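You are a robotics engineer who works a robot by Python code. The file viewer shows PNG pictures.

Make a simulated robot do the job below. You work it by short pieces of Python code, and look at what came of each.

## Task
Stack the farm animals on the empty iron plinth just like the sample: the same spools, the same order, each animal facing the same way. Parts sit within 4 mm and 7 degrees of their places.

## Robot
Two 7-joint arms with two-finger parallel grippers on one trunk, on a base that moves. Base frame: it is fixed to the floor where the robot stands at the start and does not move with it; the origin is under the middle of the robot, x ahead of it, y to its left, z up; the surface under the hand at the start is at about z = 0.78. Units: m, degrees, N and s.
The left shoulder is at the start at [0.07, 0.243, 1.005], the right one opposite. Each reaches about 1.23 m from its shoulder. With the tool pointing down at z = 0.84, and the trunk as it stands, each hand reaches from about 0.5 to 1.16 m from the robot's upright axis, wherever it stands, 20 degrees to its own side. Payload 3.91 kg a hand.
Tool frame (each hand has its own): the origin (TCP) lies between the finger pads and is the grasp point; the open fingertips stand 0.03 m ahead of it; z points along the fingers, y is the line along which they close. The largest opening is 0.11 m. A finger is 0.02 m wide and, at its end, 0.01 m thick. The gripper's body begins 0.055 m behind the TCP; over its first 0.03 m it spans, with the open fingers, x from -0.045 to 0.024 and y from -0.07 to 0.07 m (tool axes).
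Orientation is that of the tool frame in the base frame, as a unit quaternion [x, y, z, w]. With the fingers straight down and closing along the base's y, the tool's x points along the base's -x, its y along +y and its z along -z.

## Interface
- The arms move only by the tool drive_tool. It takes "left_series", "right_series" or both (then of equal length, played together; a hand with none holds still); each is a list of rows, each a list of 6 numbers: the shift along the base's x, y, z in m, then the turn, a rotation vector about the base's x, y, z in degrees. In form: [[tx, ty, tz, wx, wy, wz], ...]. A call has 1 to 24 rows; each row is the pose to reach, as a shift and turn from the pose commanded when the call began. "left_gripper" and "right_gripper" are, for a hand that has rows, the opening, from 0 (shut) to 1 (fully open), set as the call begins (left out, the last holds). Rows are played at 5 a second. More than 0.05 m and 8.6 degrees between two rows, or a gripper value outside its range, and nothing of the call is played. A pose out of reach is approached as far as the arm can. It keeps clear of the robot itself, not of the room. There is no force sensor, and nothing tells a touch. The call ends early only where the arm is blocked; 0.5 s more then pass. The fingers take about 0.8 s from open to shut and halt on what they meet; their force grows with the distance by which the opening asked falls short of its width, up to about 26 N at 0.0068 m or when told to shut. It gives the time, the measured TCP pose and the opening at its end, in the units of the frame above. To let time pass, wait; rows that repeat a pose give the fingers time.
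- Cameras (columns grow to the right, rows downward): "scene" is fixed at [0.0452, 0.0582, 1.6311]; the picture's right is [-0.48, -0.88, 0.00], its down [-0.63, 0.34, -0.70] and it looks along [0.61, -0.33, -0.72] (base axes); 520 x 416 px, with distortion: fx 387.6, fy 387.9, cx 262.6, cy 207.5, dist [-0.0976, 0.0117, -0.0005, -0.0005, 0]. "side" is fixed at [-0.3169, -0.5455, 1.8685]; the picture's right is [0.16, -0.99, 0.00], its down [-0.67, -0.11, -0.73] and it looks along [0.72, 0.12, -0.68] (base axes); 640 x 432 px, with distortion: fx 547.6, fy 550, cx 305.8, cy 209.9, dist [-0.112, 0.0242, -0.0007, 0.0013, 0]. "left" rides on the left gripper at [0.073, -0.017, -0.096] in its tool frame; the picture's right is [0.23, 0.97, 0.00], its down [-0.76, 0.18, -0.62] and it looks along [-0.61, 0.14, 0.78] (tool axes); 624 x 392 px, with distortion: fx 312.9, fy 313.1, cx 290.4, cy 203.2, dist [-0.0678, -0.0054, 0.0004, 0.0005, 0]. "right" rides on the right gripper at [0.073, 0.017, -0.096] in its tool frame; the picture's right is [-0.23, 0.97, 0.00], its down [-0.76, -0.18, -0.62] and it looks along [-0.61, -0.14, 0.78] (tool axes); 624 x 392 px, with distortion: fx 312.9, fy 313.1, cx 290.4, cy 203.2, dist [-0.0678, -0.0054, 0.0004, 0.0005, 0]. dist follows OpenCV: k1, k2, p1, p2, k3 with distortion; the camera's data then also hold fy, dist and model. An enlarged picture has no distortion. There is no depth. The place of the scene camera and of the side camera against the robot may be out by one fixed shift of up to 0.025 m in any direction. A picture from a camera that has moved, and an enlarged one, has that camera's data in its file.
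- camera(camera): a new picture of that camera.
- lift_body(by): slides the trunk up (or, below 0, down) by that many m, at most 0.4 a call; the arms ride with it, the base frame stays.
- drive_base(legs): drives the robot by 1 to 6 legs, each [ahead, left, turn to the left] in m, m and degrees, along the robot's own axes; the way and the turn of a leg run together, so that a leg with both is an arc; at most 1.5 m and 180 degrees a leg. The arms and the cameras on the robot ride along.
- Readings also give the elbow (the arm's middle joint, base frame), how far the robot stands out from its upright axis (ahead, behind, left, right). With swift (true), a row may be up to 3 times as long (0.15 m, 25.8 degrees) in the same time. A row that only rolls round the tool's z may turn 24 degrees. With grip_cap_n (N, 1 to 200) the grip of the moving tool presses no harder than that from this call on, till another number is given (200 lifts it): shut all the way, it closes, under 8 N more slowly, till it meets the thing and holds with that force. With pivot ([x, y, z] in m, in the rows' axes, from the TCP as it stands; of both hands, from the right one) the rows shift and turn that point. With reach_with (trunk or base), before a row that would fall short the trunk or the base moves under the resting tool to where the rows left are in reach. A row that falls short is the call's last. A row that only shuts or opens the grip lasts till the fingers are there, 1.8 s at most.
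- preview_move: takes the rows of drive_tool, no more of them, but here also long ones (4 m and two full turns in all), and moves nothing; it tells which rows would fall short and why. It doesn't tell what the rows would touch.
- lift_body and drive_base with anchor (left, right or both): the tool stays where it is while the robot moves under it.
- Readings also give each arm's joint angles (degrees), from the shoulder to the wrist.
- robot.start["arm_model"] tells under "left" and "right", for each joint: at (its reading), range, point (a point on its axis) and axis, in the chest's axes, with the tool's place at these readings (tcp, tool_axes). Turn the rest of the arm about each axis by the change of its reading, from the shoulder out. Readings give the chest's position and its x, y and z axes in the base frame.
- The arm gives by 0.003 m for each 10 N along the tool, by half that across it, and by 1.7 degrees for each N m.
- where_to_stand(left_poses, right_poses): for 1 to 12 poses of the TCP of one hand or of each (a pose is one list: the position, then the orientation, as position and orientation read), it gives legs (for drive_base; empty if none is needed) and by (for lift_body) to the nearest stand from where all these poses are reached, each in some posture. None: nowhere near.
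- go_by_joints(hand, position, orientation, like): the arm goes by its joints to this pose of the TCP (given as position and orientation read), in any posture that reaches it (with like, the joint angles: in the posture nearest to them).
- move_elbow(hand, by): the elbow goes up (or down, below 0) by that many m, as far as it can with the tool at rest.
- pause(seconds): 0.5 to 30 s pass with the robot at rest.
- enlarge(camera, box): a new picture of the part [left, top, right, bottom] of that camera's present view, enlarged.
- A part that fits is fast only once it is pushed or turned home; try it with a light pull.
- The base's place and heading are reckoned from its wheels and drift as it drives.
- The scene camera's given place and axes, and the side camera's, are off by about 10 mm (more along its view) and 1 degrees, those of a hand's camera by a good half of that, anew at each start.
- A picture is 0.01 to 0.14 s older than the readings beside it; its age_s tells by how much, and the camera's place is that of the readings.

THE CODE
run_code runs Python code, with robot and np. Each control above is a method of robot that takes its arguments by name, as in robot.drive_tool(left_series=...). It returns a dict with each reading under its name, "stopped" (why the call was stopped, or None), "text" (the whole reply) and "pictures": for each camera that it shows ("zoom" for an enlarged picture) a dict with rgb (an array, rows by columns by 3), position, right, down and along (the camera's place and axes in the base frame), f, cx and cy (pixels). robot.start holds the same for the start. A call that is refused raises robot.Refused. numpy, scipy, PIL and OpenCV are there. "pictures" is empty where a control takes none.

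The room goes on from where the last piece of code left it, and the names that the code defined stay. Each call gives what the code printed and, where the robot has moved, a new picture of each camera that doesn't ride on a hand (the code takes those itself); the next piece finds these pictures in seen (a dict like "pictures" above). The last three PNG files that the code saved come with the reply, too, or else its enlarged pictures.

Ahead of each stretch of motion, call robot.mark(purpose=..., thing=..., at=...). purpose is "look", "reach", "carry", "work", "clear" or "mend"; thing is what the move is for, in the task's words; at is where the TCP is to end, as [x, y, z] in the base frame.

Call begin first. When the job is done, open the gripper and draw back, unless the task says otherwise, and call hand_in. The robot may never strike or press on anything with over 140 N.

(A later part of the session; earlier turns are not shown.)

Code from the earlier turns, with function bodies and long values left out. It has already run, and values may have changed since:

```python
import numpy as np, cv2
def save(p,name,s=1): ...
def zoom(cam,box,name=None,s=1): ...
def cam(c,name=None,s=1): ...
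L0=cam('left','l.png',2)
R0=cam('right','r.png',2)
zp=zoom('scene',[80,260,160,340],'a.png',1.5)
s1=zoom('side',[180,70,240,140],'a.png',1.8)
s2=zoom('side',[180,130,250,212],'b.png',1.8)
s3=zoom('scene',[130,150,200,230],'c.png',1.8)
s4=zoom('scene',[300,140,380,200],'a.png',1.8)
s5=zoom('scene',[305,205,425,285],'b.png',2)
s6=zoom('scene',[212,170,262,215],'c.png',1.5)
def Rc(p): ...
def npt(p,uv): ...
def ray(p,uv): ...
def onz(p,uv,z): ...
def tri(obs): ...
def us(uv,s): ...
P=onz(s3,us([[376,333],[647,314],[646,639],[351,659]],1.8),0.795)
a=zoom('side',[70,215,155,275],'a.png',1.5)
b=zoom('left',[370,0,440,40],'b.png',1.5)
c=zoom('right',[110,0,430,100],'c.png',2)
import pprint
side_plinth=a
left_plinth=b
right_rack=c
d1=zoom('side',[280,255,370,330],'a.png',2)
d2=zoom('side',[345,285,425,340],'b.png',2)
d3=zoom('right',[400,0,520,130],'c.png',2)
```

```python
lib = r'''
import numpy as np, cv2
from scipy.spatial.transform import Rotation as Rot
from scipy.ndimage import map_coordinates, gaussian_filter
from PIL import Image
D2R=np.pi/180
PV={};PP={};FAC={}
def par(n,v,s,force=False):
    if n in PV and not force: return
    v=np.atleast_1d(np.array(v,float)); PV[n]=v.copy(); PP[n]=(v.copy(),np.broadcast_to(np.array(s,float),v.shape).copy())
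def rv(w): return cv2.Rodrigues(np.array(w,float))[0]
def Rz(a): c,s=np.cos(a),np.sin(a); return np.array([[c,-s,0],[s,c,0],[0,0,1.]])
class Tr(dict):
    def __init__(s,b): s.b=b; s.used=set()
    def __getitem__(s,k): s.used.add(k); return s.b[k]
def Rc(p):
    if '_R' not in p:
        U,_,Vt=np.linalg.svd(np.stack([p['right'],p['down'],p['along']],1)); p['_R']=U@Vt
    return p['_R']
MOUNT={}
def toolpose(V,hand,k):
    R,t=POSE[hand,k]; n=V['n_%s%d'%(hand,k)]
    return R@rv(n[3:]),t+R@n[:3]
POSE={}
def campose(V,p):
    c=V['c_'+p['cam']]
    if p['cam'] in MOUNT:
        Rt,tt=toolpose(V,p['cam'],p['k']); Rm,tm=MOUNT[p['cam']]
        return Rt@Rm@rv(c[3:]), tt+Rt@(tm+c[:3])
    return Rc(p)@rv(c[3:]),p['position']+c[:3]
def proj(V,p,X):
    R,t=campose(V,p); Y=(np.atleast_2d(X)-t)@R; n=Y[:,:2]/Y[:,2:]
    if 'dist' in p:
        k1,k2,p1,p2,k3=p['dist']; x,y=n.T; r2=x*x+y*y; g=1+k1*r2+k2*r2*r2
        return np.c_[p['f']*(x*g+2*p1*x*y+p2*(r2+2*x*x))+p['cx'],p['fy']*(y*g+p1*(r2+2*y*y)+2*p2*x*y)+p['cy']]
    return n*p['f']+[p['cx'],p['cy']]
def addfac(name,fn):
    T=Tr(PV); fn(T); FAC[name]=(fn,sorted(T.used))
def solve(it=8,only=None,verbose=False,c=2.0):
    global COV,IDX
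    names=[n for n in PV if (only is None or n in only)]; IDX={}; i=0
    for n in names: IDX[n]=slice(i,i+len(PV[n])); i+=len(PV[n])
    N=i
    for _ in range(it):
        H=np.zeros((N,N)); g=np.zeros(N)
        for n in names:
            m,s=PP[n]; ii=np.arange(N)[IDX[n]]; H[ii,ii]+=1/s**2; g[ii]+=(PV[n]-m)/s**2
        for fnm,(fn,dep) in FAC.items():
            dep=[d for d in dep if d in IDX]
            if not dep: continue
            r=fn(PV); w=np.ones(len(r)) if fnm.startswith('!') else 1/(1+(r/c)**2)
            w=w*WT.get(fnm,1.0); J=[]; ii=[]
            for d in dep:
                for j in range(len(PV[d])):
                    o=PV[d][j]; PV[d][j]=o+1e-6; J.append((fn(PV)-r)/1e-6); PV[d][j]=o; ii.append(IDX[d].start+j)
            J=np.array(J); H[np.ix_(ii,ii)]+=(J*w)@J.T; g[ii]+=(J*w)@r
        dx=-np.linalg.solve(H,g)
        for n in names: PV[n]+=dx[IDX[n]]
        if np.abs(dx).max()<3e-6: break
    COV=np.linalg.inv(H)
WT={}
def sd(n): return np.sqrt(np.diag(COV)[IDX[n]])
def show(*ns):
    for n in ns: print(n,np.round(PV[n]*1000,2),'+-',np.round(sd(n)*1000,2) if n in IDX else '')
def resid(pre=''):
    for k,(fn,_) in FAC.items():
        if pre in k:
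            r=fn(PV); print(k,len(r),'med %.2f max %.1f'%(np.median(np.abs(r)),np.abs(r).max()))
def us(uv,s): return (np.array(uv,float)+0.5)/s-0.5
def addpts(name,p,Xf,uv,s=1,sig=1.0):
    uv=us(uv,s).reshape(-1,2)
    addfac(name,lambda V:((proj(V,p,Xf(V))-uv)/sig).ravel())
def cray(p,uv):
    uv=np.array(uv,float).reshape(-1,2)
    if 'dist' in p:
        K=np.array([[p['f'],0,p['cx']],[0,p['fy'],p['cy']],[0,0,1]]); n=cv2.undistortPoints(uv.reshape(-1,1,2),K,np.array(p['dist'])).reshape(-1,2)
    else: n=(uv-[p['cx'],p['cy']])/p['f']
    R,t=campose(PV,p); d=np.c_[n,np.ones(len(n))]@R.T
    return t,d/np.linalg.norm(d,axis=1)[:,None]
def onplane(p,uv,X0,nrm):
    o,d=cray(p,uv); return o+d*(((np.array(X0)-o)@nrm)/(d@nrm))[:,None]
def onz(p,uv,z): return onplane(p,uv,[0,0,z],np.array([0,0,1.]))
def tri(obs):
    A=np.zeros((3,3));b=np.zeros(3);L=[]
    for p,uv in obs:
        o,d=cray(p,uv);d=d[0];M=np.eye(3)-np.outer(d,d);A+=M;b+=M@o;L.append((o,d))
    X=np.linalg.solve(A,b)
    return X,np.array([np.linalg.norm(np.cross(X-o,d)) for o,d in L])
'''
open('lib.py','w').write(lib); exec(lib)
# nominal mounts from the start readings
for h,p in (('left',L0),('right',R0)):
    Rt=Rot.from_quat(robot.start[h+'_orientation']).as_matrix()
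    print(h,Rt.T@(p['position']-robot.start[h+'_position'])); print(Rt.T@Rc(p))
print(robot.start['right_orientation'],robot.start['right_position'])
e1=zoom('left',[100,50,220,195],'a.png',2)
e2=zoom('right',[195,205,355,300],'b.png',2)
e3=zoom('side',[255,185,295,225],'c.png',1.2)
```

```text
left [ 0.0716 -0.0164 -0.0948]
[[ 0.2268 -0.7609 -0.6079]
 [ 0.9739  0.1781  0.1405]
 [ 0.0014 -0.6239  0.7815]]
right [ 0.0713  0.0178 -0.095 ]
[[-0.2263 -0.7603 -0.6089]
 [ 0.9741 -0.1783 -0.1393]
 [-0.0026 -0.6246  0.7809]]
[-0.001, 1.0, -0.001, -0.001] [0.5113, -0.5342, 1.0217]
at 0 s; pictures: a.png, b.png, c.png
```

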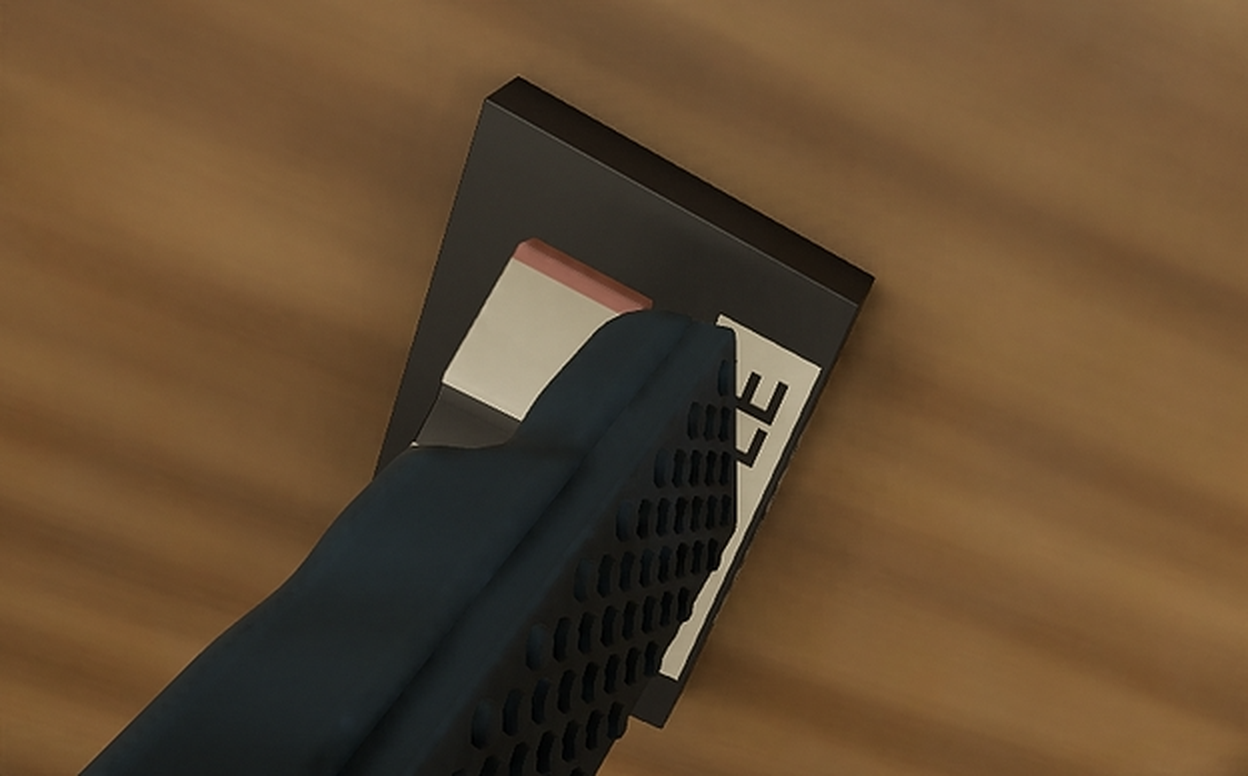

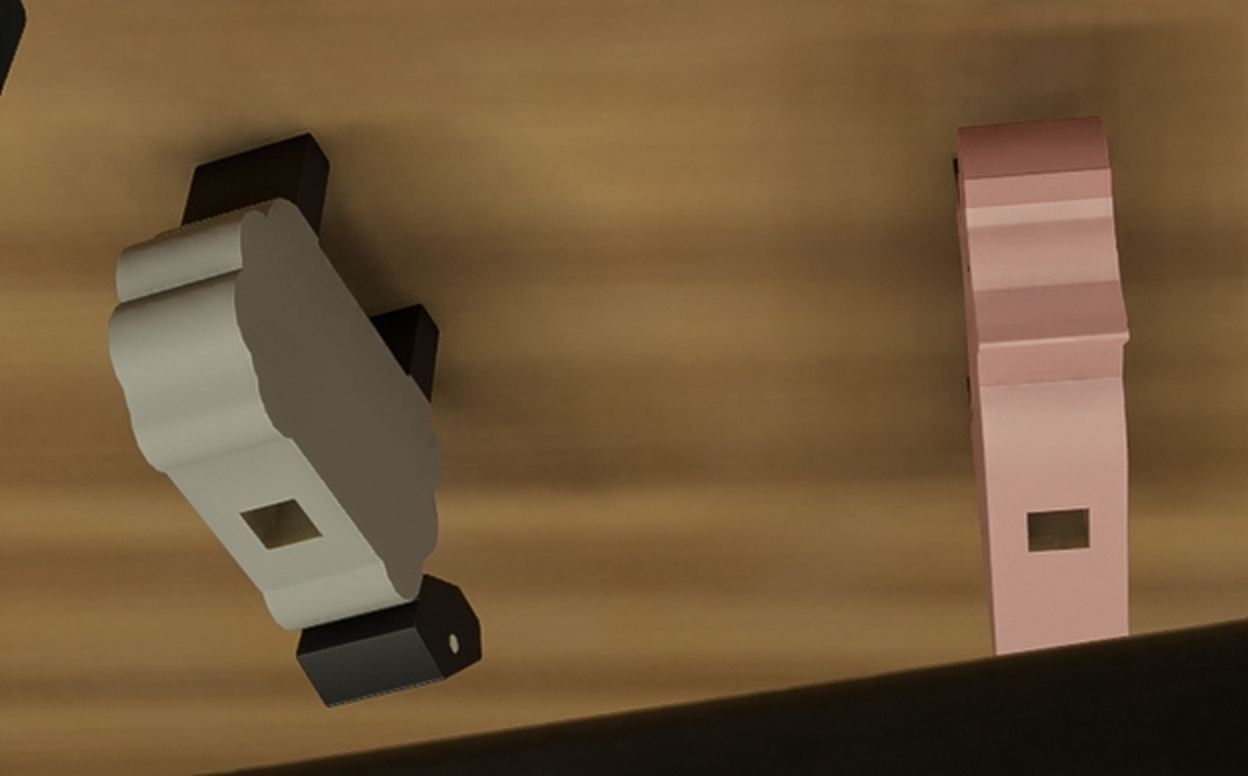

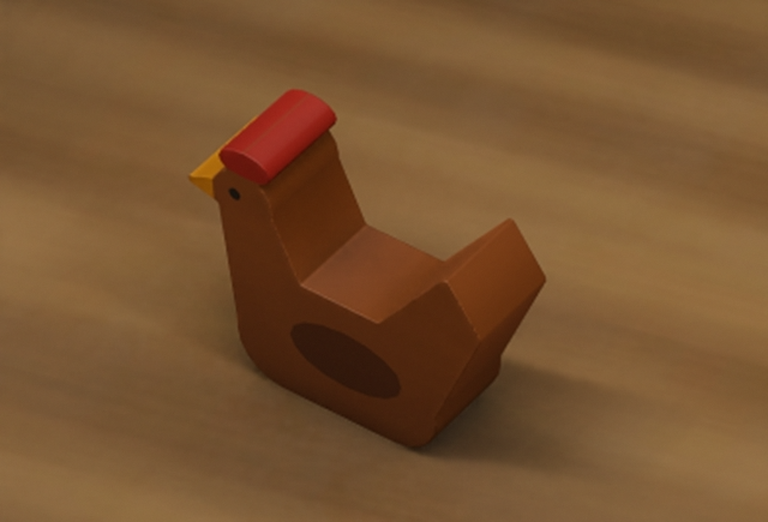

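```python
def mount(sgn):
    a=np.arctan2(0.017,0.073); tl=np.arctan(0.8)
    u=np.array([np.cos(a),sgn*np.sin(a),0])
    al=-u*np.sin(tl)+np.array([0,0,np.cos(tl)]); r=np.array([-sgn*np.sin(a),np.cos(a),0]); d=np.cross(al,r)
    return np.stack([r,d,al],1),np.array([0.073,sgn*0.017,-0.096])
MOUNT['right']=mount(1); MOUNT['left']=mount(-1)
print(MOUNT['right'][0])
K={'left':-1,'right':-1}; LAST={}
def reg(p,c):
    p['cam']=c
    if c in MOUNT:
        key=tuple(p['position'])+tuple(p['along'])+tuple(p['right'])
        if LAST.get(c)!=key:
            LAST[c]=key; K[c]+=1
            Rt=Rc(p)@MOUNT[c][0].T; POSE[c,K[c]]=(Rt,p['position']-Rt@MOUNT[c][1])
            par('n_%s%d'%(c,K[c]),np.zeros(6),[2e-4]*3+[0.05*D2R]*3)
        p['k']=K[c]
    return p
for p in (zp,s3,s4,s5,s6): reg(p,'scene')
for p in (s1,s2,side_plinth,d1,d2,e3): reg(p,'side')
for p in (L0,left_plinth,e1): reg(p,'left')
for p in (R0,right_rack,d3,e2): reg(p,'right')
print(K)
for h in MOUNT: print(POSE[h,0][1],robot.start[h+'_position'],Rot.from_matrix(POSE[h,0][0]).as_quat())
def zoom(c,box,name=None,s=1):
    p=reg(robot.enlarge(camera=c,box=[int(round(x)) for x in box])['pictures']['zoom'],c)
    if name: save(p,name,s)
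    return p
def cam(c,name=None,s=1):
    p=reg(robot.camera(camera=c)['pictures'][c],c)
    if name: save(p,name,s)
    return p
print(robot.camera(camera='right').keys())
for c in ('scene','side'): par('c_'+c,np.zeros(6),[0.015]*3+[1*D2R]*3)
for c in MOUNT: par('c_'+c,np.zeros(6),[0.004]*3+[0.6*D2R]*3)
par('zt',0.78,0.005)
par('pl',[0.65,0.139,77*D2R],1); par('spl',[0.925,-0.089,159*D2R],1); par('pld',[0.154,0.092,0.016],0.02); par('sock',0.0115,0.003)
par('rack',[0.51,-0.566,77*D2R],1); par('rackd',[0.24,0.04,0.016],0.03)
par('spd',[0.011,0.035,0.005,0.010,0.0012],[0.003,0.01,0.002,0.005,0.001])  # radius,height,peg half,peg h,chamfer
def place(V,n,P,z=0):
    q=V[n]; return np.atleast_2d(P)@Rz(q[2]).T+[q[0],q[1],V['zt'][0]+z]
def boxp(V,n,dn,S): return place(V,n,np.array(S,float)*V[dn]*[.5,.5,1])
def sockp(V,n,S): 
    S=np.array(S,float); return place(V,n,np.c_[S*V['sock'][0]/2,np.full(len(S),V['pld'][2])])
# plinth local: +x = left(77deg), +y = near
addpts('pl_sc',zp,lambda V:np.r_[boxp(V,'pl','pld',[[1,-1,1],[-1,-1,1],[-1,1,1],[1,1,1],[1,1,0],[-1,1,0]]),sockp(V,'pl',[[1,-1],[-1,-1],[-1,1],[1,1]])],[[135,249],[609,147],[632,380],[128,497],[147,526],[643,409],[361,303],[397,295],[399,323],[362,332]],1.5)
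addpts('pl_si',side_plinth,lambda V:np.r_[boxp(V,'pl','pld',[[1,-1,1],[-1,-1,1],[-1,1,1],[1,1,1],[1,1,0],[-1,1,0],[-1,-1,0]]),sockp(V,'pl',[[1,-1],[-1,-1],[-1,1],[1,1]])],[[335,104],[832,251],[625,498],[112,341],[133,393],[643,550],[847,302],[469,275],[504,286],[480,314],[443,304]],1.5)
addpts('pl_l',left_plinth,lambda V:boxp(V,'pl','pld',[[1,-1,1]]),[[569,160]],1.5,1.5)
# sample plinth: +x near(159), +y = right
addpts('spl_sc',s3,lambda V:boxp(V,'spl','pld',[[-1,-1,1],[-1,1,1],[1,1,1],[1,-1,1],[1,-1,0],[1,1,0]]),[[376,333],[647,314],[646,639],[351,659],[360,702],[653,679]],1.8)
addpts('spl_si',s2,lambda V:boxp(V,'spl','pld',[[1,-1,1],[1,1,1],[-1,1,1],[1,-1,0],[1,1,0],[-1,1,0]]),[[331,631],[570,726],[846,449],[339,678],[576,771],[851,495]],1.8)
addpts('spl_l',e1,lambda V:boxp(V,'spl','pld',[[1,1,1],[1,-1,1],[1,1,0],[1,-1,0],[-1,-1,1]]),[[485,99],[858,306],[519,76],[875,279],[662,728]],2)
# rack +x left, +y near
addpts('rk_sc',s5,lambda V:boxp(V,'rack','rackd',[[-1,1,1],[-1,1,0]]),[[973,318],[957,352]],2)
addpts('rk_r',right_rack,lambda V:boxp(V,'rack','rackd',[[-1,1,1],[1,1,1],[1,-1,1],[-1,-1,1]]),[[80,262],[1138,221],[1108,403],[134,438]],2)
addpts('rk_r2',d3,lambda V:boxp(V,'rack','rackd',[[1,1,1],[1,-1,1],[1,1,0]]),[[289,118],[245,379],[257,104]],2)
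addpts('rk_s1',d1,lambda V:boxp(V,'rack','rackd',[[1,1,1],[1,-1,1],[1,1,0]]),[[517,581],[579,441],[516,638]],2)
addpts('rk_s2',d2,lambda V:boxp(V,'rack','rackd',[[-1,-1,1],[-1,1,1]]),[[1196,592],[1142,801]],2)
SP=['blue','black','red','green','orange']
for i,n in enumerate(SP): par(n,[0.5323-0.0114*i,-0.4687-0.0484*i,77*D2R],[1,1,0.1])
def pegtop(V,ns): return np.concatenate([place(V,n,[0,0,V['rackd'][2]+V['spd'][1]+V['spd'][3]]) for n in ns])
addpts('pg_sc',s5,lambda V:pegtop(V,SP),[[366,313],[508,282],[649,251],[785,222],[921,193]],2)
addpts('pg_r',right_rack,lambda V:pegtop(V,SP),[[1066,361],[832,368],[599,376],[364,383],[128,390]],2)
addpts('pg_s1',d1,lambda V:pegtop(V,SP[:3]),[[671,394],[905,463],[1146,535]],2)
addpts('pg_s2',d2,lambda V:pegtop(V,SP[2:]),[[382,252],[713,349],[1050,446]],2)
# animals: origin under top socket centre, +x to the head
par('cow',[0.52,-0.40,-15*D2R],1);par('pig',[0.80,-0.56,167*D2R],1);par('sheep',[0.76,-0.69,-5*D2R],1)
par('cowh',0.085,0.05);par('pigh',0.06,0.05);par('sheeph',0.06,0.05)
def asock(V,n,S):
    S=np.array(S,float); return place(V,n,np.c_[S*V['sock'][0]/2,np.full(len(S),V[n+'h'][0])])
addpts('cs_sc',s5,lambda V:asock(V,'cow',[[1,1],[1,-1],[-1,-1],[-1,1]]),[[196,353],[228,345],[242,370],[210,378]],2)
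addpts('cs_si',d1,lambda V:asock(V,'cow',[[1,1],[1,-1],[-1,-1],[-1,1]]),[[317,296],[365,306],[349,346],[299,335]],2)
addpts('cs_r',d3,lambda V:asock(V,'cow',[[-1,-1],[-1,1],[1,1],[1,-1]]),[[729,111],[813,102],[785,198],[703,206]],2)
addpts('ps_sc',s4,lambda V:asock(V,'pig',[[-1,-1],[-1,1],[1,1],[1,-1]]),[[208,330],[243,323],[260,346],[224,353]],1.8)
addpts('ps_r',e2,lambda V:asock(V,'pig',[[1,1],[1,-1],[-1,-1],[-1,1]]),[[1027,513],[1089,509],[1089,547],[1029,551]],2)
addpts('ss_sc',s4,lambda V:asock(V,'sheep',[[1,1],[1,-1],[-1,-1],[-1,1]]),[[658,271],[686,261],[712,283],[683,293]],1.8)
addpts('ss_r',e2,lambda V:asock(V,'sheep',[[-1,-1],[-1,1],[1,1],[1,-1]]),[[239,513],[296,499],[323,536],[268,549]],2)
solve(10,c=1e3);solve(10); resid()
show(*PV)
for n in ('pl','spl','rack','cow','pig','sheep'): print(n,PV[n][2]/D2R)
```

```text
[[-0.2268 -0.7605 -0.6084]
 [ 0.9739 -0.1771 -0.1417]
 [ 0.     -0.6247  0.7809]]
{'left': 0, 'right': 0}
[ 0.5131 -0.5332  1.0207] [0.5113, -0.5342, 1.0217] [-0.0013  1.      0.0003 -0.0008]
[0.7302 0.0826 1.0807] [0.7289, 0.0822, 1.082] [-0.      1.      0.0002 -0.0013]
dict_keys(['stopped', 'text', 'taken', 'pictures'])
pl_sc 20 med 0.31 max 1.0
pl_si 22 med 0.32 max 0.9
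pl_l 2 med 0.11 max 0.2
spl_sc 12 med 0.29 max 2.1
spl_si 12 med 0.31 max 0.9
spl_l 10 med 0.26 max 0.7
rk_sc 4 med 0.56 max 1.5
rk_r 8 med 0.39 max 2.3
rk_r2 6 med 0.25 max 0.6
rk_s1 6 med 0.44 max 0.8
rk_s2 4 med 0.55 max 0.7
pg_sc 10 med 0.65 max 1.4
pg_r 10 med 0.75 max 0.9
pg_s1 6 med 0.33 max 0.8
pg_s2 6 med 0.61 max 1.1
cs_sc 8 med 0.43 max 1.1
cs_si 8 med 0.70 max 1.1
cs_r 8 med 0.29 max 0.7
ps_sc 8 med 0.21 max 0.6
ps_r 8 med 0.26 max 0.6
ss_sc 8 med 0.38 max 1.3
ss_r 8 med 0.33 max 0.7
n_left0 [-0.    0.   -0.01 -0.03  0.03  0.03] +- [0.2  0.2  0.2  0.87 0.87 0.87]
n_right0 [ 0.   -0.01  0.01 -0.04 -0.   -0.04] +- [0.2  0.2  0.2  0.87 0.87 0.87]
c_scene [ -6.81  16.89  -4.51  -8.07  12.2  -34.06] +- [4.67 5.04 4.66 2.28 3.96 3.74]
c_side [ 14.44  12.33 -19.27   0.73   1.68  -2.64] +- [6.4  5.8  6.05 1.8  4.08 3.55]
c_right [ 0.93 -2.74  2.69  2.72  5.93 -0.45] +- [3.19 3.41 2.46 2.64 4.26 4.46]
c_left [-0.37  0.67 -5.    0.62  2.42  6.74] +- [3.33 3.52 2.54 5.51 6.88 5.1 ]
zt [779.04] +- [3.23]
pl [ 606.94  142.74 1375.65] +- [3.62 4.31 5.25]
spl [ 877.93  -74.58 2800.68] +- [4.11 3.95 5.46]
pld [148.95  89.23  18.8 ] +- [1.03 0.62 0.29]
sock [10.49] +- [0.12]
rack [ 488.92 -553.23 1377.38] +- [3.31 3.61 5.17]
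rackd [249.57  39.38  18.43] +- [1.74 0.37 0.63]
spd [11.   38.04  5.   10.76  1.2 ] +- [3.   4.5  2.   4.47 1.  ]
blue [ 507.91 -455.71 1343.9 ] +- [  3.11   3.31 100.  ]
black [ 498.26 -504.24 1343.9 ] +- [  3.2    3.43 100.  ]
red [ 488.68 -553.33 1343.9 ] +- [  3.29   3.59 100.  ]
green [ 479.   -602.37 1343.9 ] +- [  3.41   3.77 100.  ]
orange [ 469.31 -651.48 1343.9 ] +- [  3.55   3.98 100.  ]
cow [ 499.13 -388.19 -142.42] +- [ 3.    3.18 14.4 ]
pig [ 769.37 -537.73 3009.13] +- [ 3.9   3.82 23.17]
sheep [ 736.81 -665.59  102.16] +- [ 4.24  4.33 23.53]
cowh [88.23] +- [0.85]
pigh [68.64] +- [1.24]
sheeph [69.61] +- [1.84]
pl 78.81913354712232
spl 160.46699409075978
rack 78.91794733602315
cow -8.159868542159694
pig 172.41048251233133
sheep 5.853576958487847
at 0 s; pictures: none, as the robot has not moved
```

```python
lib2 = r'''
def seg(A,B,n=8,m=0.12):
    A=np.array(A,float);B=np.array(B,float); t=np.linspace(m,1-m,n)[:,None]; P=A+(B-A)*t
    return np.stack([P,P+(B-A)*1e-3],1)
def arc(r,z,a0,a1,n=24,c=(0,0)):
    a=np.linspace(a0,a1,n); f=lambda a:np.c_[c[0]+r*np.cos(a),c[1]+r*np.sin(a),np.full(len(a),z)]
    return np.stack([f(a),f(a+1e-3)],1)
def square(h,z,n=6,sides=(0,1,2,3),hy=None,m=0.18):
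    hy=h if hy is None else hy
    C=[[h,-hy,z],[h,hy,z],[-h,hy,z],[-h,-hy,z]]   # side0:+x 1:+y 2:-x 3:-y
    return np.concatenate([seg(C[i],C[(i+1)%4],n,m) for i in sides])
def frame(V,n,z=0):
    q=V[n]; return Rz(q[2]),np.array([q[0],q[1],V['zt'][0]+z])
def tf(F,P): return P@F[0].T+F[1]
EDG={}
def sm(p):
    if '_s' not in p: p['_s']=np.stack([gaussian_filter(p['rgb'][...,i].astype(float),0.7) for i in range(3)],0)
    return p['_s']
def measure(name):
    p,Ef,rng,thr,sig,keep=EDG[name][:6]
    E=Ef(PV); u=proj(PV,p,E[:,0]); t=proj(PV,p,E[:,1])-u; t/=np.linalg.norm(t,axis=1)[:,None]; nn=np.c_[-t[:,1],t[:,0]]
    H,W=p['rgb'].shape[:2]; s=np.arange(-rng-1,rng+1.01,0.25); I=sm(p)
    Q=u[:,None,None]+nn[:,None,None]*s[None,:,None,None]+t[:,None,None]*np.array([-1.5,0,1.5])[None,None,:,None]
    pr=np.stack([map_coordinates(I[c],[Q[...,1],Q[...,0]],order=3,mode='nearest').mean(2) for c in range(3)],-1)
    g=np.linalg.norm(pr[:,4:]-pr[:,:-4],axis=-1); ss=s[2:-2]
    lm=np.zeros_like(g,bool); lm[:,1:-1]=(g[:,1:-1]>=g[:,:-2])&(g[:,1:-1]>g[:,2:])
    sc=np.where(lm,g*np.exp(-0.5*(ss/(0.7*rng))**2),0); j=np.clip(sc.argmax(1),1,len(ss)-2); ar=np.arange(len(u))
    a,b,c=g[ar,j-1],g[ar,j],g[ar,j+1]; off=ss[j]+0.25*0.5*(a-c)/np.minimum(a-2*b+c,-1e-9)
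    ok=(b>thr)&lm[ar,j]&(u[:,0]>3)&(u[:,0]<W-4)&(u[:,1]>3)&(u[:,1]<H-4)
    if keep is not None: ok&=keep(E[:,0],u)
    m=(u+nn*off[:,None])[ok]; nk=nn[ok]
    EDG[name]=EDG[name][:6]+[m,ok]
    if ok.sum()==0: FAC.pop(name,None); return
    addfac(name,lambda V:((proj(V,p,Ef(V)[ok,0])-m)*nk).sum(1)/sig)
def edge(name,p,Ef,rng=4,thr=4,sig=0.6,keep=None):
    EDG[name]=[p,Ef,rng,thr,sig,keep]; measure(name)
def remeasure(pre='',rng=None):
    for n in list(EDG):
        if pre in n:
            if rng: EDG[n][2]=rng
            measure(n)
def drop(pre):
    for D in (EDG,FAC):
        for n in list(D):
            if n.startswith(pre): D.pop(n)
def overlay(p,fn,s=2,extra=None,crop=None):
    im=np.array(Image.fromarray(p['rgb']).resize((int(p['rgb'].shape[1]*s),int(p['rgb'].shape[0]*s)),Image.LANCZOS)).copy()
    def dot(q,col,r=1): 
        if np.all(np.abs(q)<1e4): cv2.circle(im,tuple(np.round(((q+.5)*s-.5)*16).astype(int).tolist()),int(r*16),col,-1,cv2.LINE_AA,4)
    for n,e in EDG.items():
        if e[0] is p:
            for q in e[6]: dot(q,(255,0,255),1.6)
            for q in proj(PV,p,e[1](PV)[:,0]): dot(q,(0,255,255),0.9)
    if extra is not None:
        for q in proj(PV,p,extra): dot(q,(255,255,0),1.1)
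    if crop: im=im[crop[1]:crop[3],crop[0]:crop[2]]
    if fn: Image.fromarray(im).save(fn)
    return im
def raw(c):
    p=dict(robot.start['pictures'][c]); return p
def viewaz(p,F):
    d=F[0].T@(campose(PV,p)[1]-F[1]); return np.arctan2(d[1],d[0]),d
'''
open('lib2.py','w').write(lib2); exec(lib2)
def zoomat(c,X,half,name=None,s=1):
    p=cam(c); u=proj(PV,p,X)[0]; H,W=p['rgb'].shape[:2]
    hw=half; hh=half*H/W
    x0=np.clip(u[0]-hw,0,W-2*hw); y0=np.clip(u[1]-hh,0,H-2*hh)
    return zoom(c,[x0,y0,x0+2*hw,y0+2*hh],name,s)
g1=zoomat('right',[0.479,-0.602,0.835],52,'a.png',2)
g2=zoomat('side',[0.878,-0.0746,0.86],45,'b.png',2)
g3=zoomat('side',[0.878,-0.0746,0.97],45,'c.png',2)
print(g1['f'],g2['f'],g3['f'])
```

```text
1682.7 3839.7 3821.0
at 0 s; pictures: a.png, b.png, c.png
```

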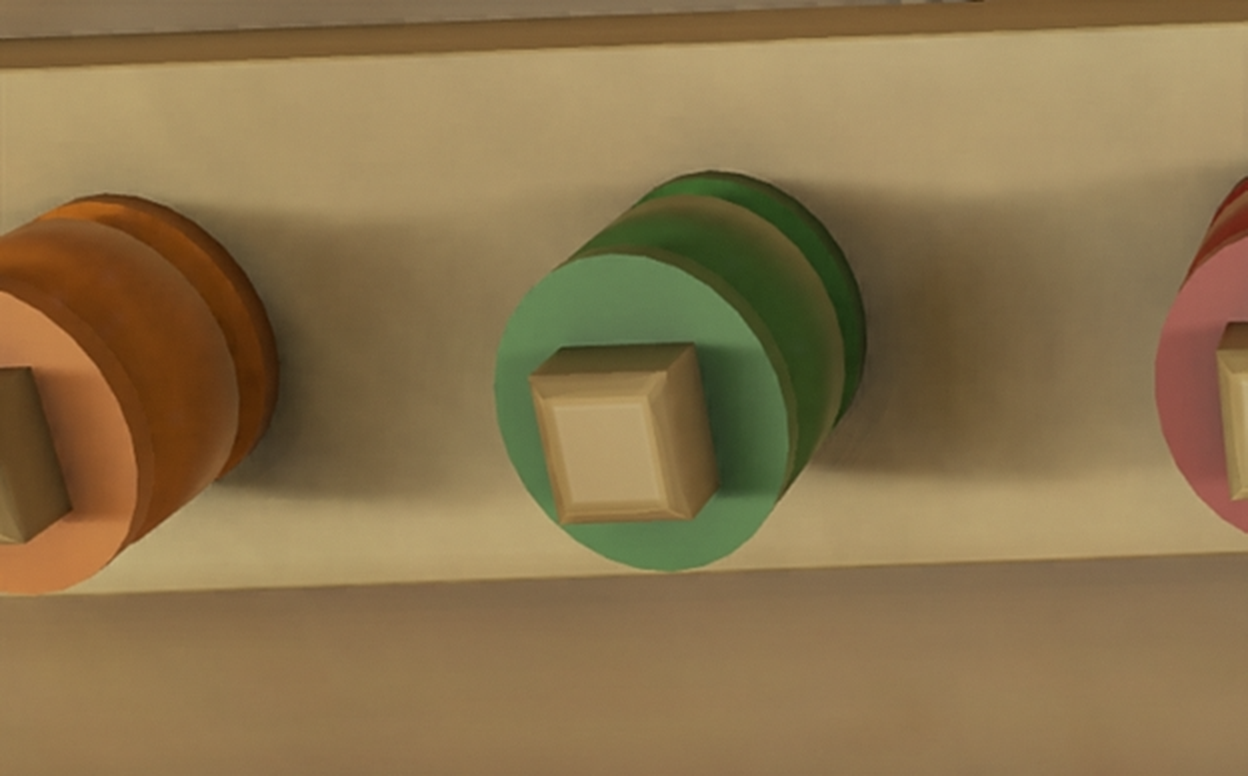

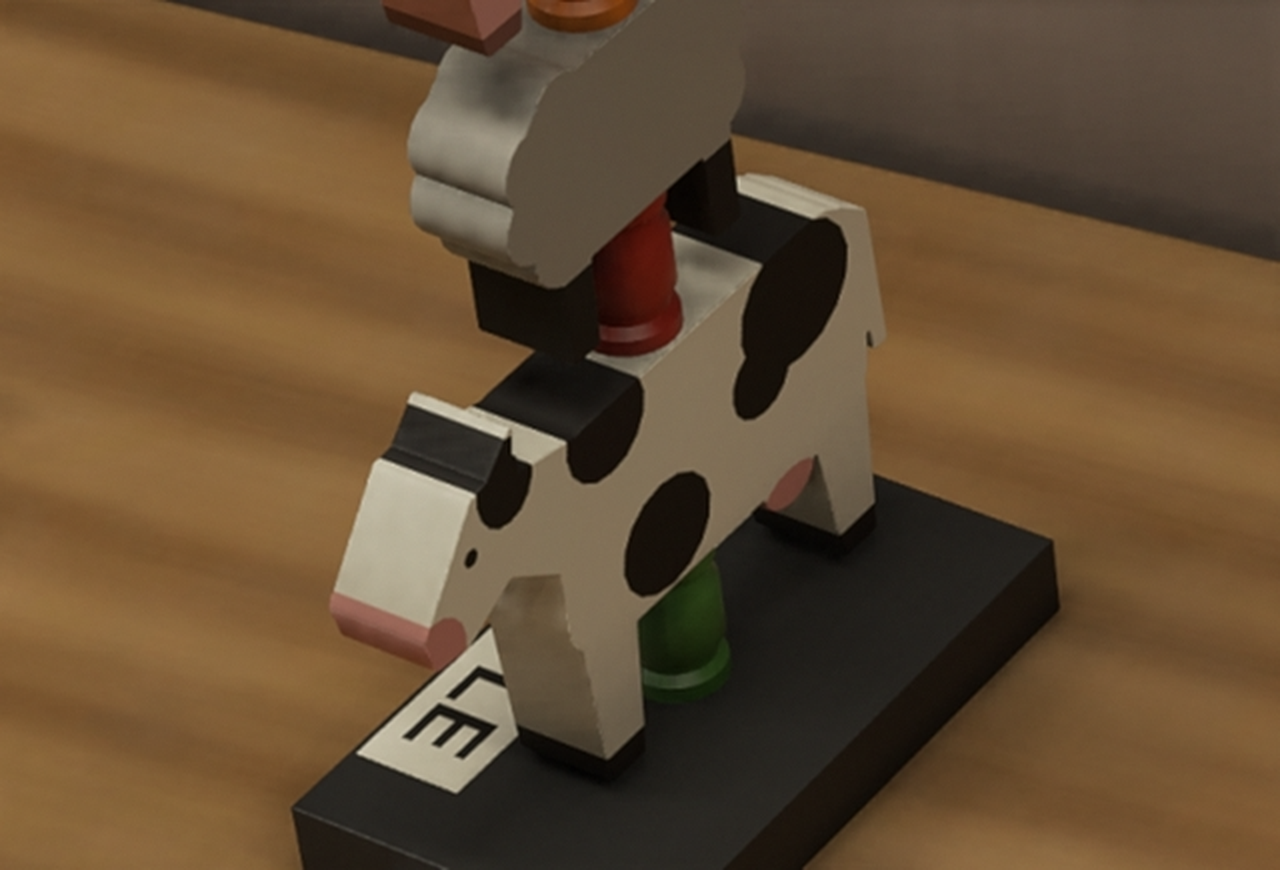

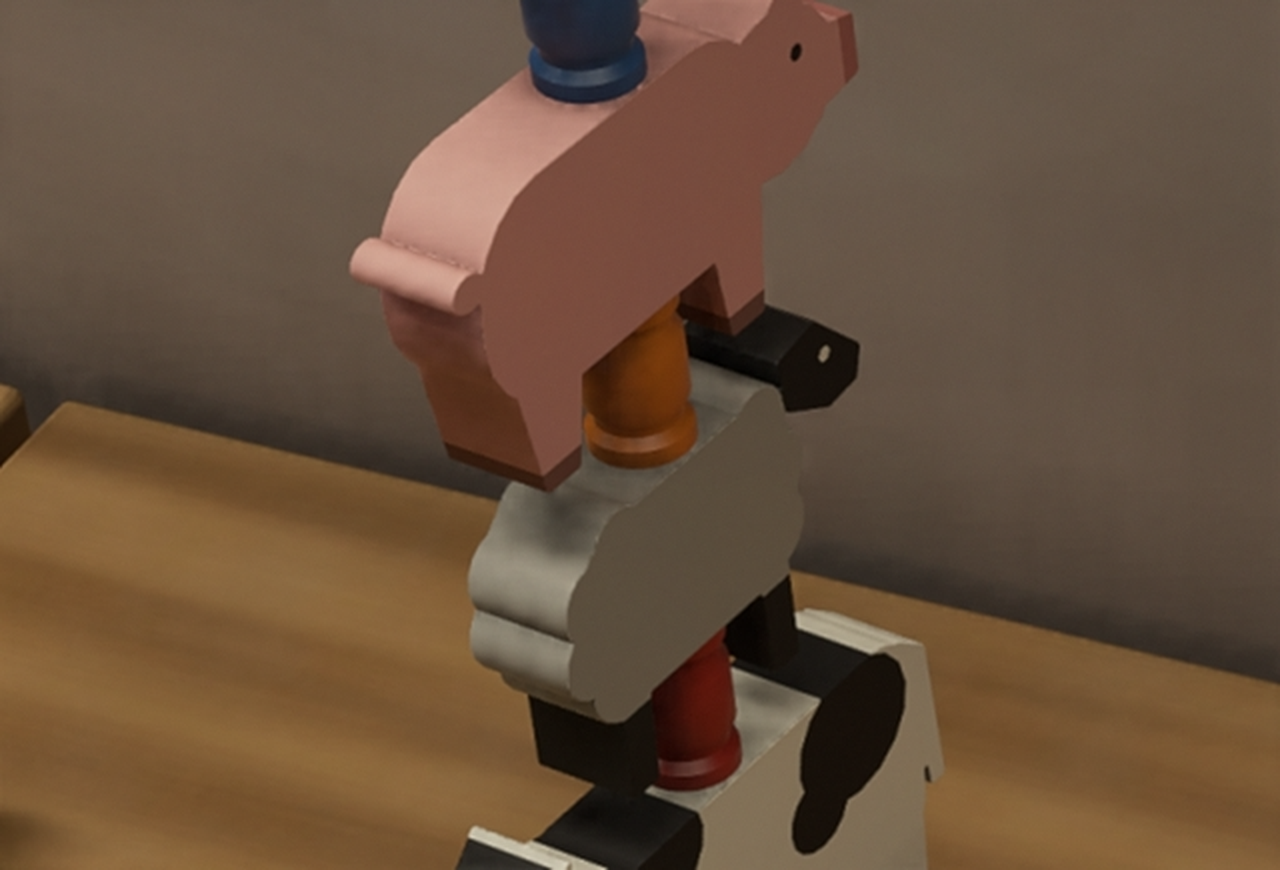

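```python
lib3=r'''
def hitbox(o,X,F,lo,hi,eps=2e-4):
    a=(o-F[1])@F[0]; B=(X-F[1])@F[0]; d=B-a; d=np.where(np.abs(d)<1e-12,1e-12,d)
    t0=(np.array(lo)+eps-a)/d; t1=(np.array(hi)-eps-a)/d
    tn=np.minimum(t0,t1).max(1); tx=np.maximum(t0,t1).min(1)
    return (tn<tx)&(tn<1)&(tx>0)
def spool_edges(name,p,Ff,rng=4,bottom=True,top=True,keep=None,sig=0.6,peg=True):
    F=Ff(PV); az,d=viewaz(p,F); o=campose(PV,p)[1]
    vis=[i for i,nv in enumerate([(1,0),(0,1),(-1,0),(0,-1)]) if d[:2]@nv>0.012]
    hid=[i for i,nv in enumerate([(1,0),(0,1),(-1,0),(0,-1)]) if d[:2]@nv<0.0]
    def Ef(V):
        r,h,w,ph,c=V['spd']; L=[]
        if top: L+=[arc(r,h,0,2*np.pi,40)[:-1]]
        if top and peg:
            if vis: L+=[square(w,h,5,vis)]
            if hid: L+=[square(w,h+ph-c,5,hid)]
        if bottom: L+=[arc(r,0,az-1.2,az+1.2,16)]
        return tf(Ff(V),np.concatenate(L))
    def kp(X,u):
        r,h,w,ph,c=PV['spd']; F=Ff(PV); Y=(X-F[1])@F[0]; circ=np.hypot(Y[:,0],Y[:,1])>r*0.95
        k=~(circ&hitbox(o,X,F,[-w-.0008,-w-.0008,h],[w+.0008,w+.0008,h+ph]))
        return k&keep(X,u) if keep else k
    edge(name,p,Ef,rng,keep=kp,sig=sig)
def box_edges(name,p,n,dn,rng=3,sock=False,keep=None,sig=0.7,bottom=True):
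    F=frame(PV,n); az,d=viewaz(p,F); D=PV[dn]
    vis=[i for i,nv in enumerate([(1,0),(0,1),(-1,0),(0,-1)]) if d[:2]@nv>D[i%2]/2+0.15*d[2]]
    def Ef(V):
        a,b,h=V[dn]; L=[square(a/2,h,14,hy=b/2,m=0.05)]
        if vis and bottom: L+=[square(a/2,0,10,vis,hy=b/2,m=0.05)]
        if sock: L+=[square(V['sock'][0]/2,h,6)]
        return tf(frame(V,n),np.concatenate(L))
    edge(name,p,Ef,rng,keep=keep,sig=sig)
'''
open('lib3.py','w').write(lib3); exec(lib3)
rackF=lambda n:(lambda V:frame(V,n,V['rackd'][2]))
for n in SP: PV[n][2]=PV['rack'][2]
PV['spd'][:]=[0.011,0.038,0.005,0.0108,0.0015]
g4=zoomat('right',[0.498,-0.48,0.835],62); g5=zoomat('right',[0.469,-0.651,0.835],52); g6=zoomat('right',[0.4887,-0.553,0.835],52)
g7=zoomat('scene',[0.474,-0.625,0.82],43); g8=zoomat('scene',[0.498,-0.50,0.82],43)
for nm,p,ns in (('g1',g1,['green']),('g4',g4,['blue','black']),('g5',g5,['orange']),('g6',g6,['red']),('g7',g7,['green','orange']),('g8',g8,SP[:3]),('d1',d1,SP[:3]),('d2',d2,SP[2:])):
    for n in ns: spool_edges('rs_%s_%s'%(n,nm),p,rackF(n),rng=6)
solve(); 
for r_ in (4,3): remeasure('rs_',r_); solve()
show('spd',*SP,'rackd'); resid('rs_'); print([PV[n][2]/D2R for n in SP])
overlay(g1,'a.png');overlay(d2,'b.png');overlay(g8,'c.png')
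```

```text
spd [10.94 35.72  4.95 12.15  1.95] +- [0.07 0.24 0.04 0.21 0.2 ]
blue [ 508.36 -455.05 1376.18] +- [ 3.06  3.23 10.53]
black [ 498.7  -504.04 1374.63] +- [ 3.14  3.35 10.44]
red [ 489.06 -553.04 1372.71] +- [3.24 3.5  9.04]
green [ 479.47 -602.08 1374.18] +- [3.36 3.67 9.37]
orange [ 469.82 -651.   1372.48] +- [3.49 3.86 9.53]
rackd [249.01  39.13  19.36] +- [1.69 0.35 0.49]
rs_green_g1 74 med 0.21 max 2.5
rs_blue_g4 73 med 0.28 max 2.3
rs_black_g4 75 med 0.21 max 4.3
rs_orange_g5 68 med 0.35 max 2.1
rs_red_g6 75 med 0.21 max 2.0
rs_green_g7 65 med 0.27 max 4.1
rs_orange_g7 64 med 0.19 max 1.2
rs_blue_g8 65 med 0.12 max 3.0
rs_black_g8 65 med 0.17 max 4.6
rs_red_g8 65 med 0.16 max 3.9
rs_blue_d1 67 med 0.18 max 2.8
rs_black_d1 67 med 0.23 max 3.7
rs_red_d1 68 med 0.22 max 3.4
rs_red_d2 68 med 0.22 max 5.1
rs_green_d2 68 med 0.16 max 5.6
rs_orange_d2 69 med 0.16 max 2.3
[np.float64(78.84915286326081), np.float64(78.76027542678095), np.float64(78.65040246237803), np.float64(78.73493053470648), np.float64(78.63750188669793)]
at 0 s; pictures: a.png, b.png, c.png
```

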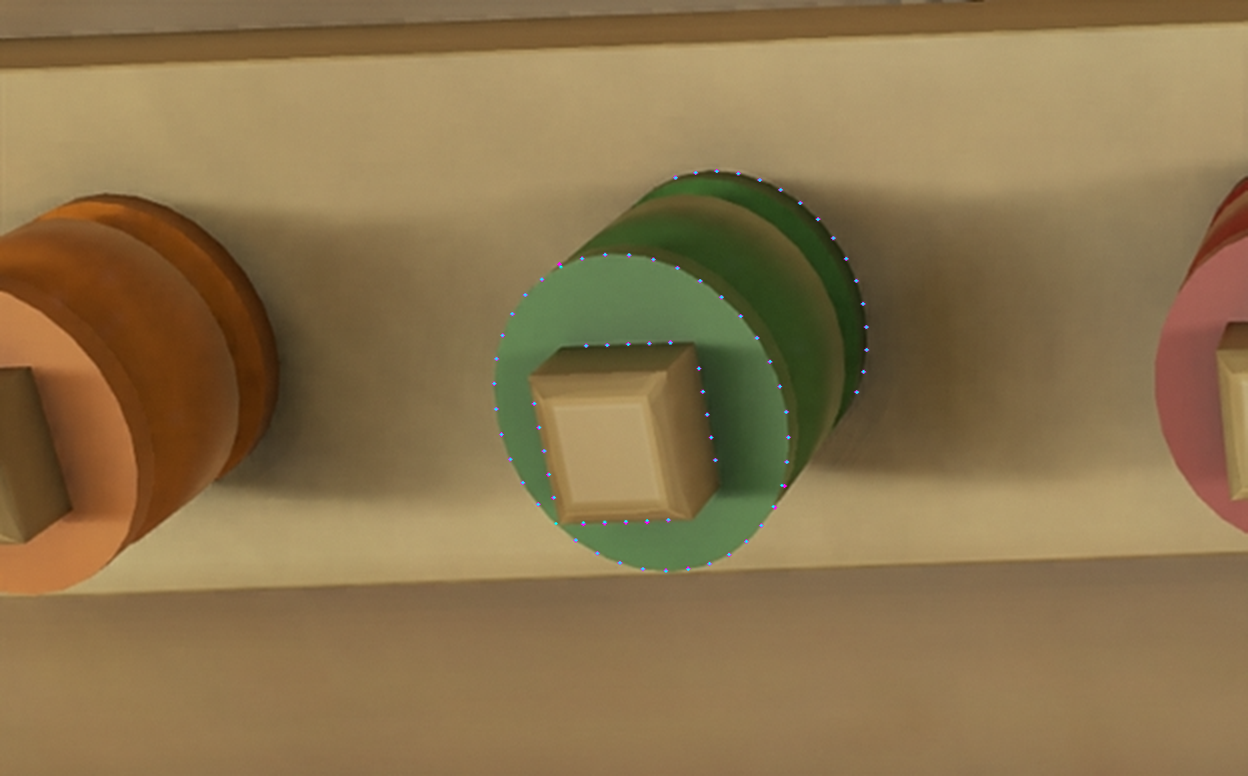

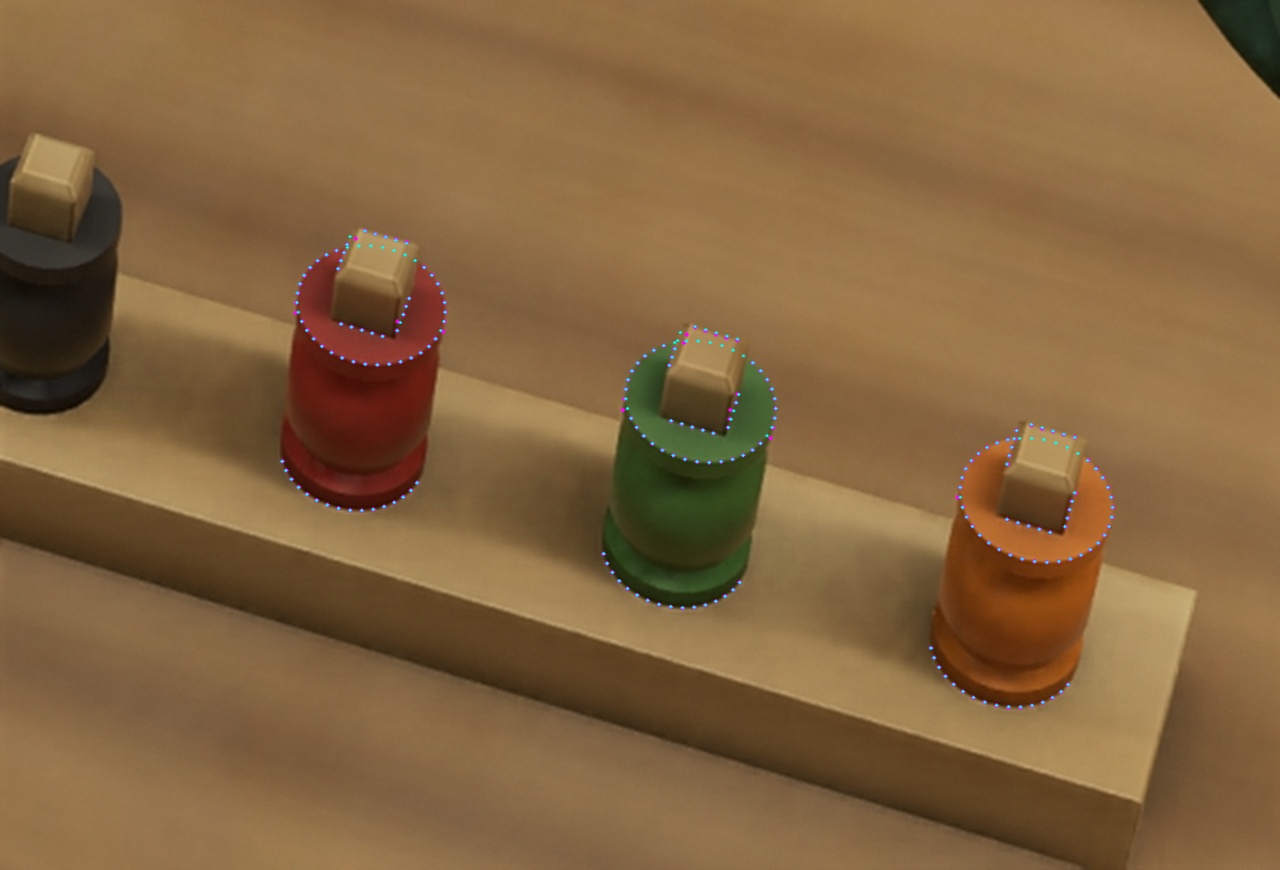

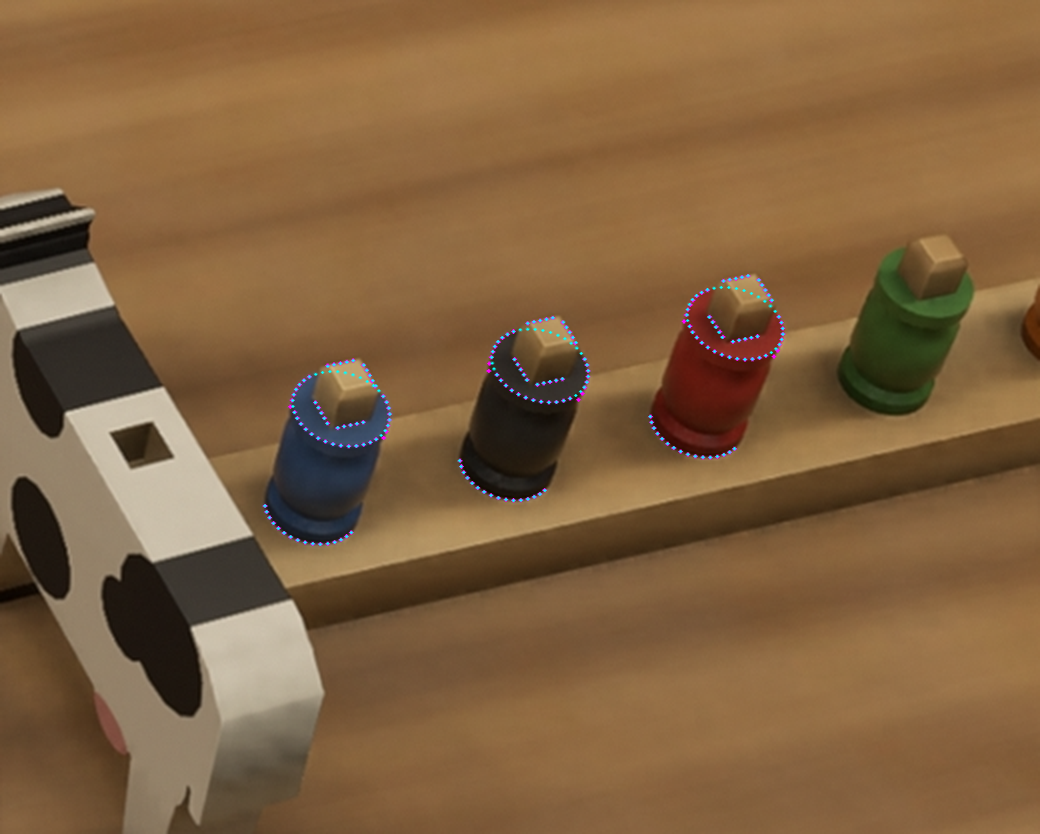

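```python
box_edges('ple_sc',zp,'pl','pld',sock=True); box_edges('ple_si',side_plinth,'pl','pld',sock=True)
solve(); remeasure('ple'); solve(); show('pld','sock','spd')
Fs=frame(PV,'spl',PV['pld'][2])
def loc(F,X): return (np.atleast_2d(X)-F[1])@F[0]
def onside(p,uv,F,y,s=2): return loc(F,onplane(p,us(uv,s),F[1]+F[0][:,1]*y,F[0][:,1]))*1000
print('spool foot centres'); 
print(onside(g2,[[679,662],[631,317]],Fs,0)); print(onside(g3,[[687,752],[641,430],[588,66]],Fs,0))
print('cow side'); print(onside(g2,[[606,758],[644,728],[638,622],[816,455],[838,535],[875,503],[641,379],[762,263],[470,558],[607,778]],Fs,0.012))
print('pig side'); print(onside(g3,[[546,477],[580,447],[582,374],[715,265],[730,318],[764,290],[796,52],[548,492]],Fs,0.012))
print('sheep side'); print(onside(g3,[[824,353],[635,790],[657,775],[795,655]],Fs,0.012))
Fc=frame(PV,'cow')
print('loose cow', loc(Fc,onz(d3,us([[634,279],[813,262]],2),PV['zt'][0]+PV['cowh'][0]))*1000)
print(loc(Fc,onz(d1,us([[298,260],[408,287],[228,419],[341,446]],2),PV['zt'][0]+PV['cowh'][0]))*1000)
h1=zoomat('scene',[0.499,-0.388,0.83],40,'a.png',2)
h2=zoomat('scene',[0.769,-0.538,0.815],30,'b.png',2)
h3=zoomat('scene',[0.878,-0.0746,1.06],50,'c.png',2)
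```

```text
pld [149.22  89.46  19.19] +- [1.   0.6  0.17]
sock [10.59] +- [0.1]
spd [10.92 35.69  4.94 12.14  1.96] +- [0.07 0.24 0.03 0.21 0.2 ]
spool foot centres
[[ 0.4743  0.      2.8155]
 [-0.1595 -0.     93.8819]]
[[  0.8444   0.      94.6495]
 [  0.6091   0.     174.1175]
 [  0.6435  -0.     257.7272]]
cow side
[[ 40.9176  12.      11.843 ]
 [ 28.0111  12.      10.258 ]
 [ 25.0045  12.      36.6678]
 [-38.0714  12.      36.1837]
 [-41.9837  12.      11.6639]
 [-55.5814  12.      10.7555]
 [ 13.332   12.      91.8066]
 [-28.6693  12.      92.9987]
 [ 71.0672  12.      86.8683]
 [ 41.5529  12.       6.8628]]
pig side
[[ 43.28    12.     193.8166]
 [ 32.482   12.     194.0486]
 [ 28.8142  12.     208.6863]
 [-13.9156  12.     208.143 ]
 [-16.2476  12.     194.3925]
 [-27.5333  12.     194.2099]
 [-46.2713  12.     238.3236]
 [ 43.376   12.     190.3809]]
sheep side
[[-43.424   12.     169.6481]
 [ 31.6591  12.     110.4752]
 [ 24.5329  12.     109.3911]
 [-22.3943  12.     108.2973]]
loose cow [[ 13.3282 -11.8304  88.8914]
 [ 13.2452  11.4986  88.8914]]
[[ 12.7214  11.3167  88.8914]
 [ 12.7468 -11.9328  88.8914]
 [-29.9828  11.5911  88.8914]
 [-29.611  -11.6774  88.8914]]
at 0 s; pictures: a.png, b.png, c.png
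```

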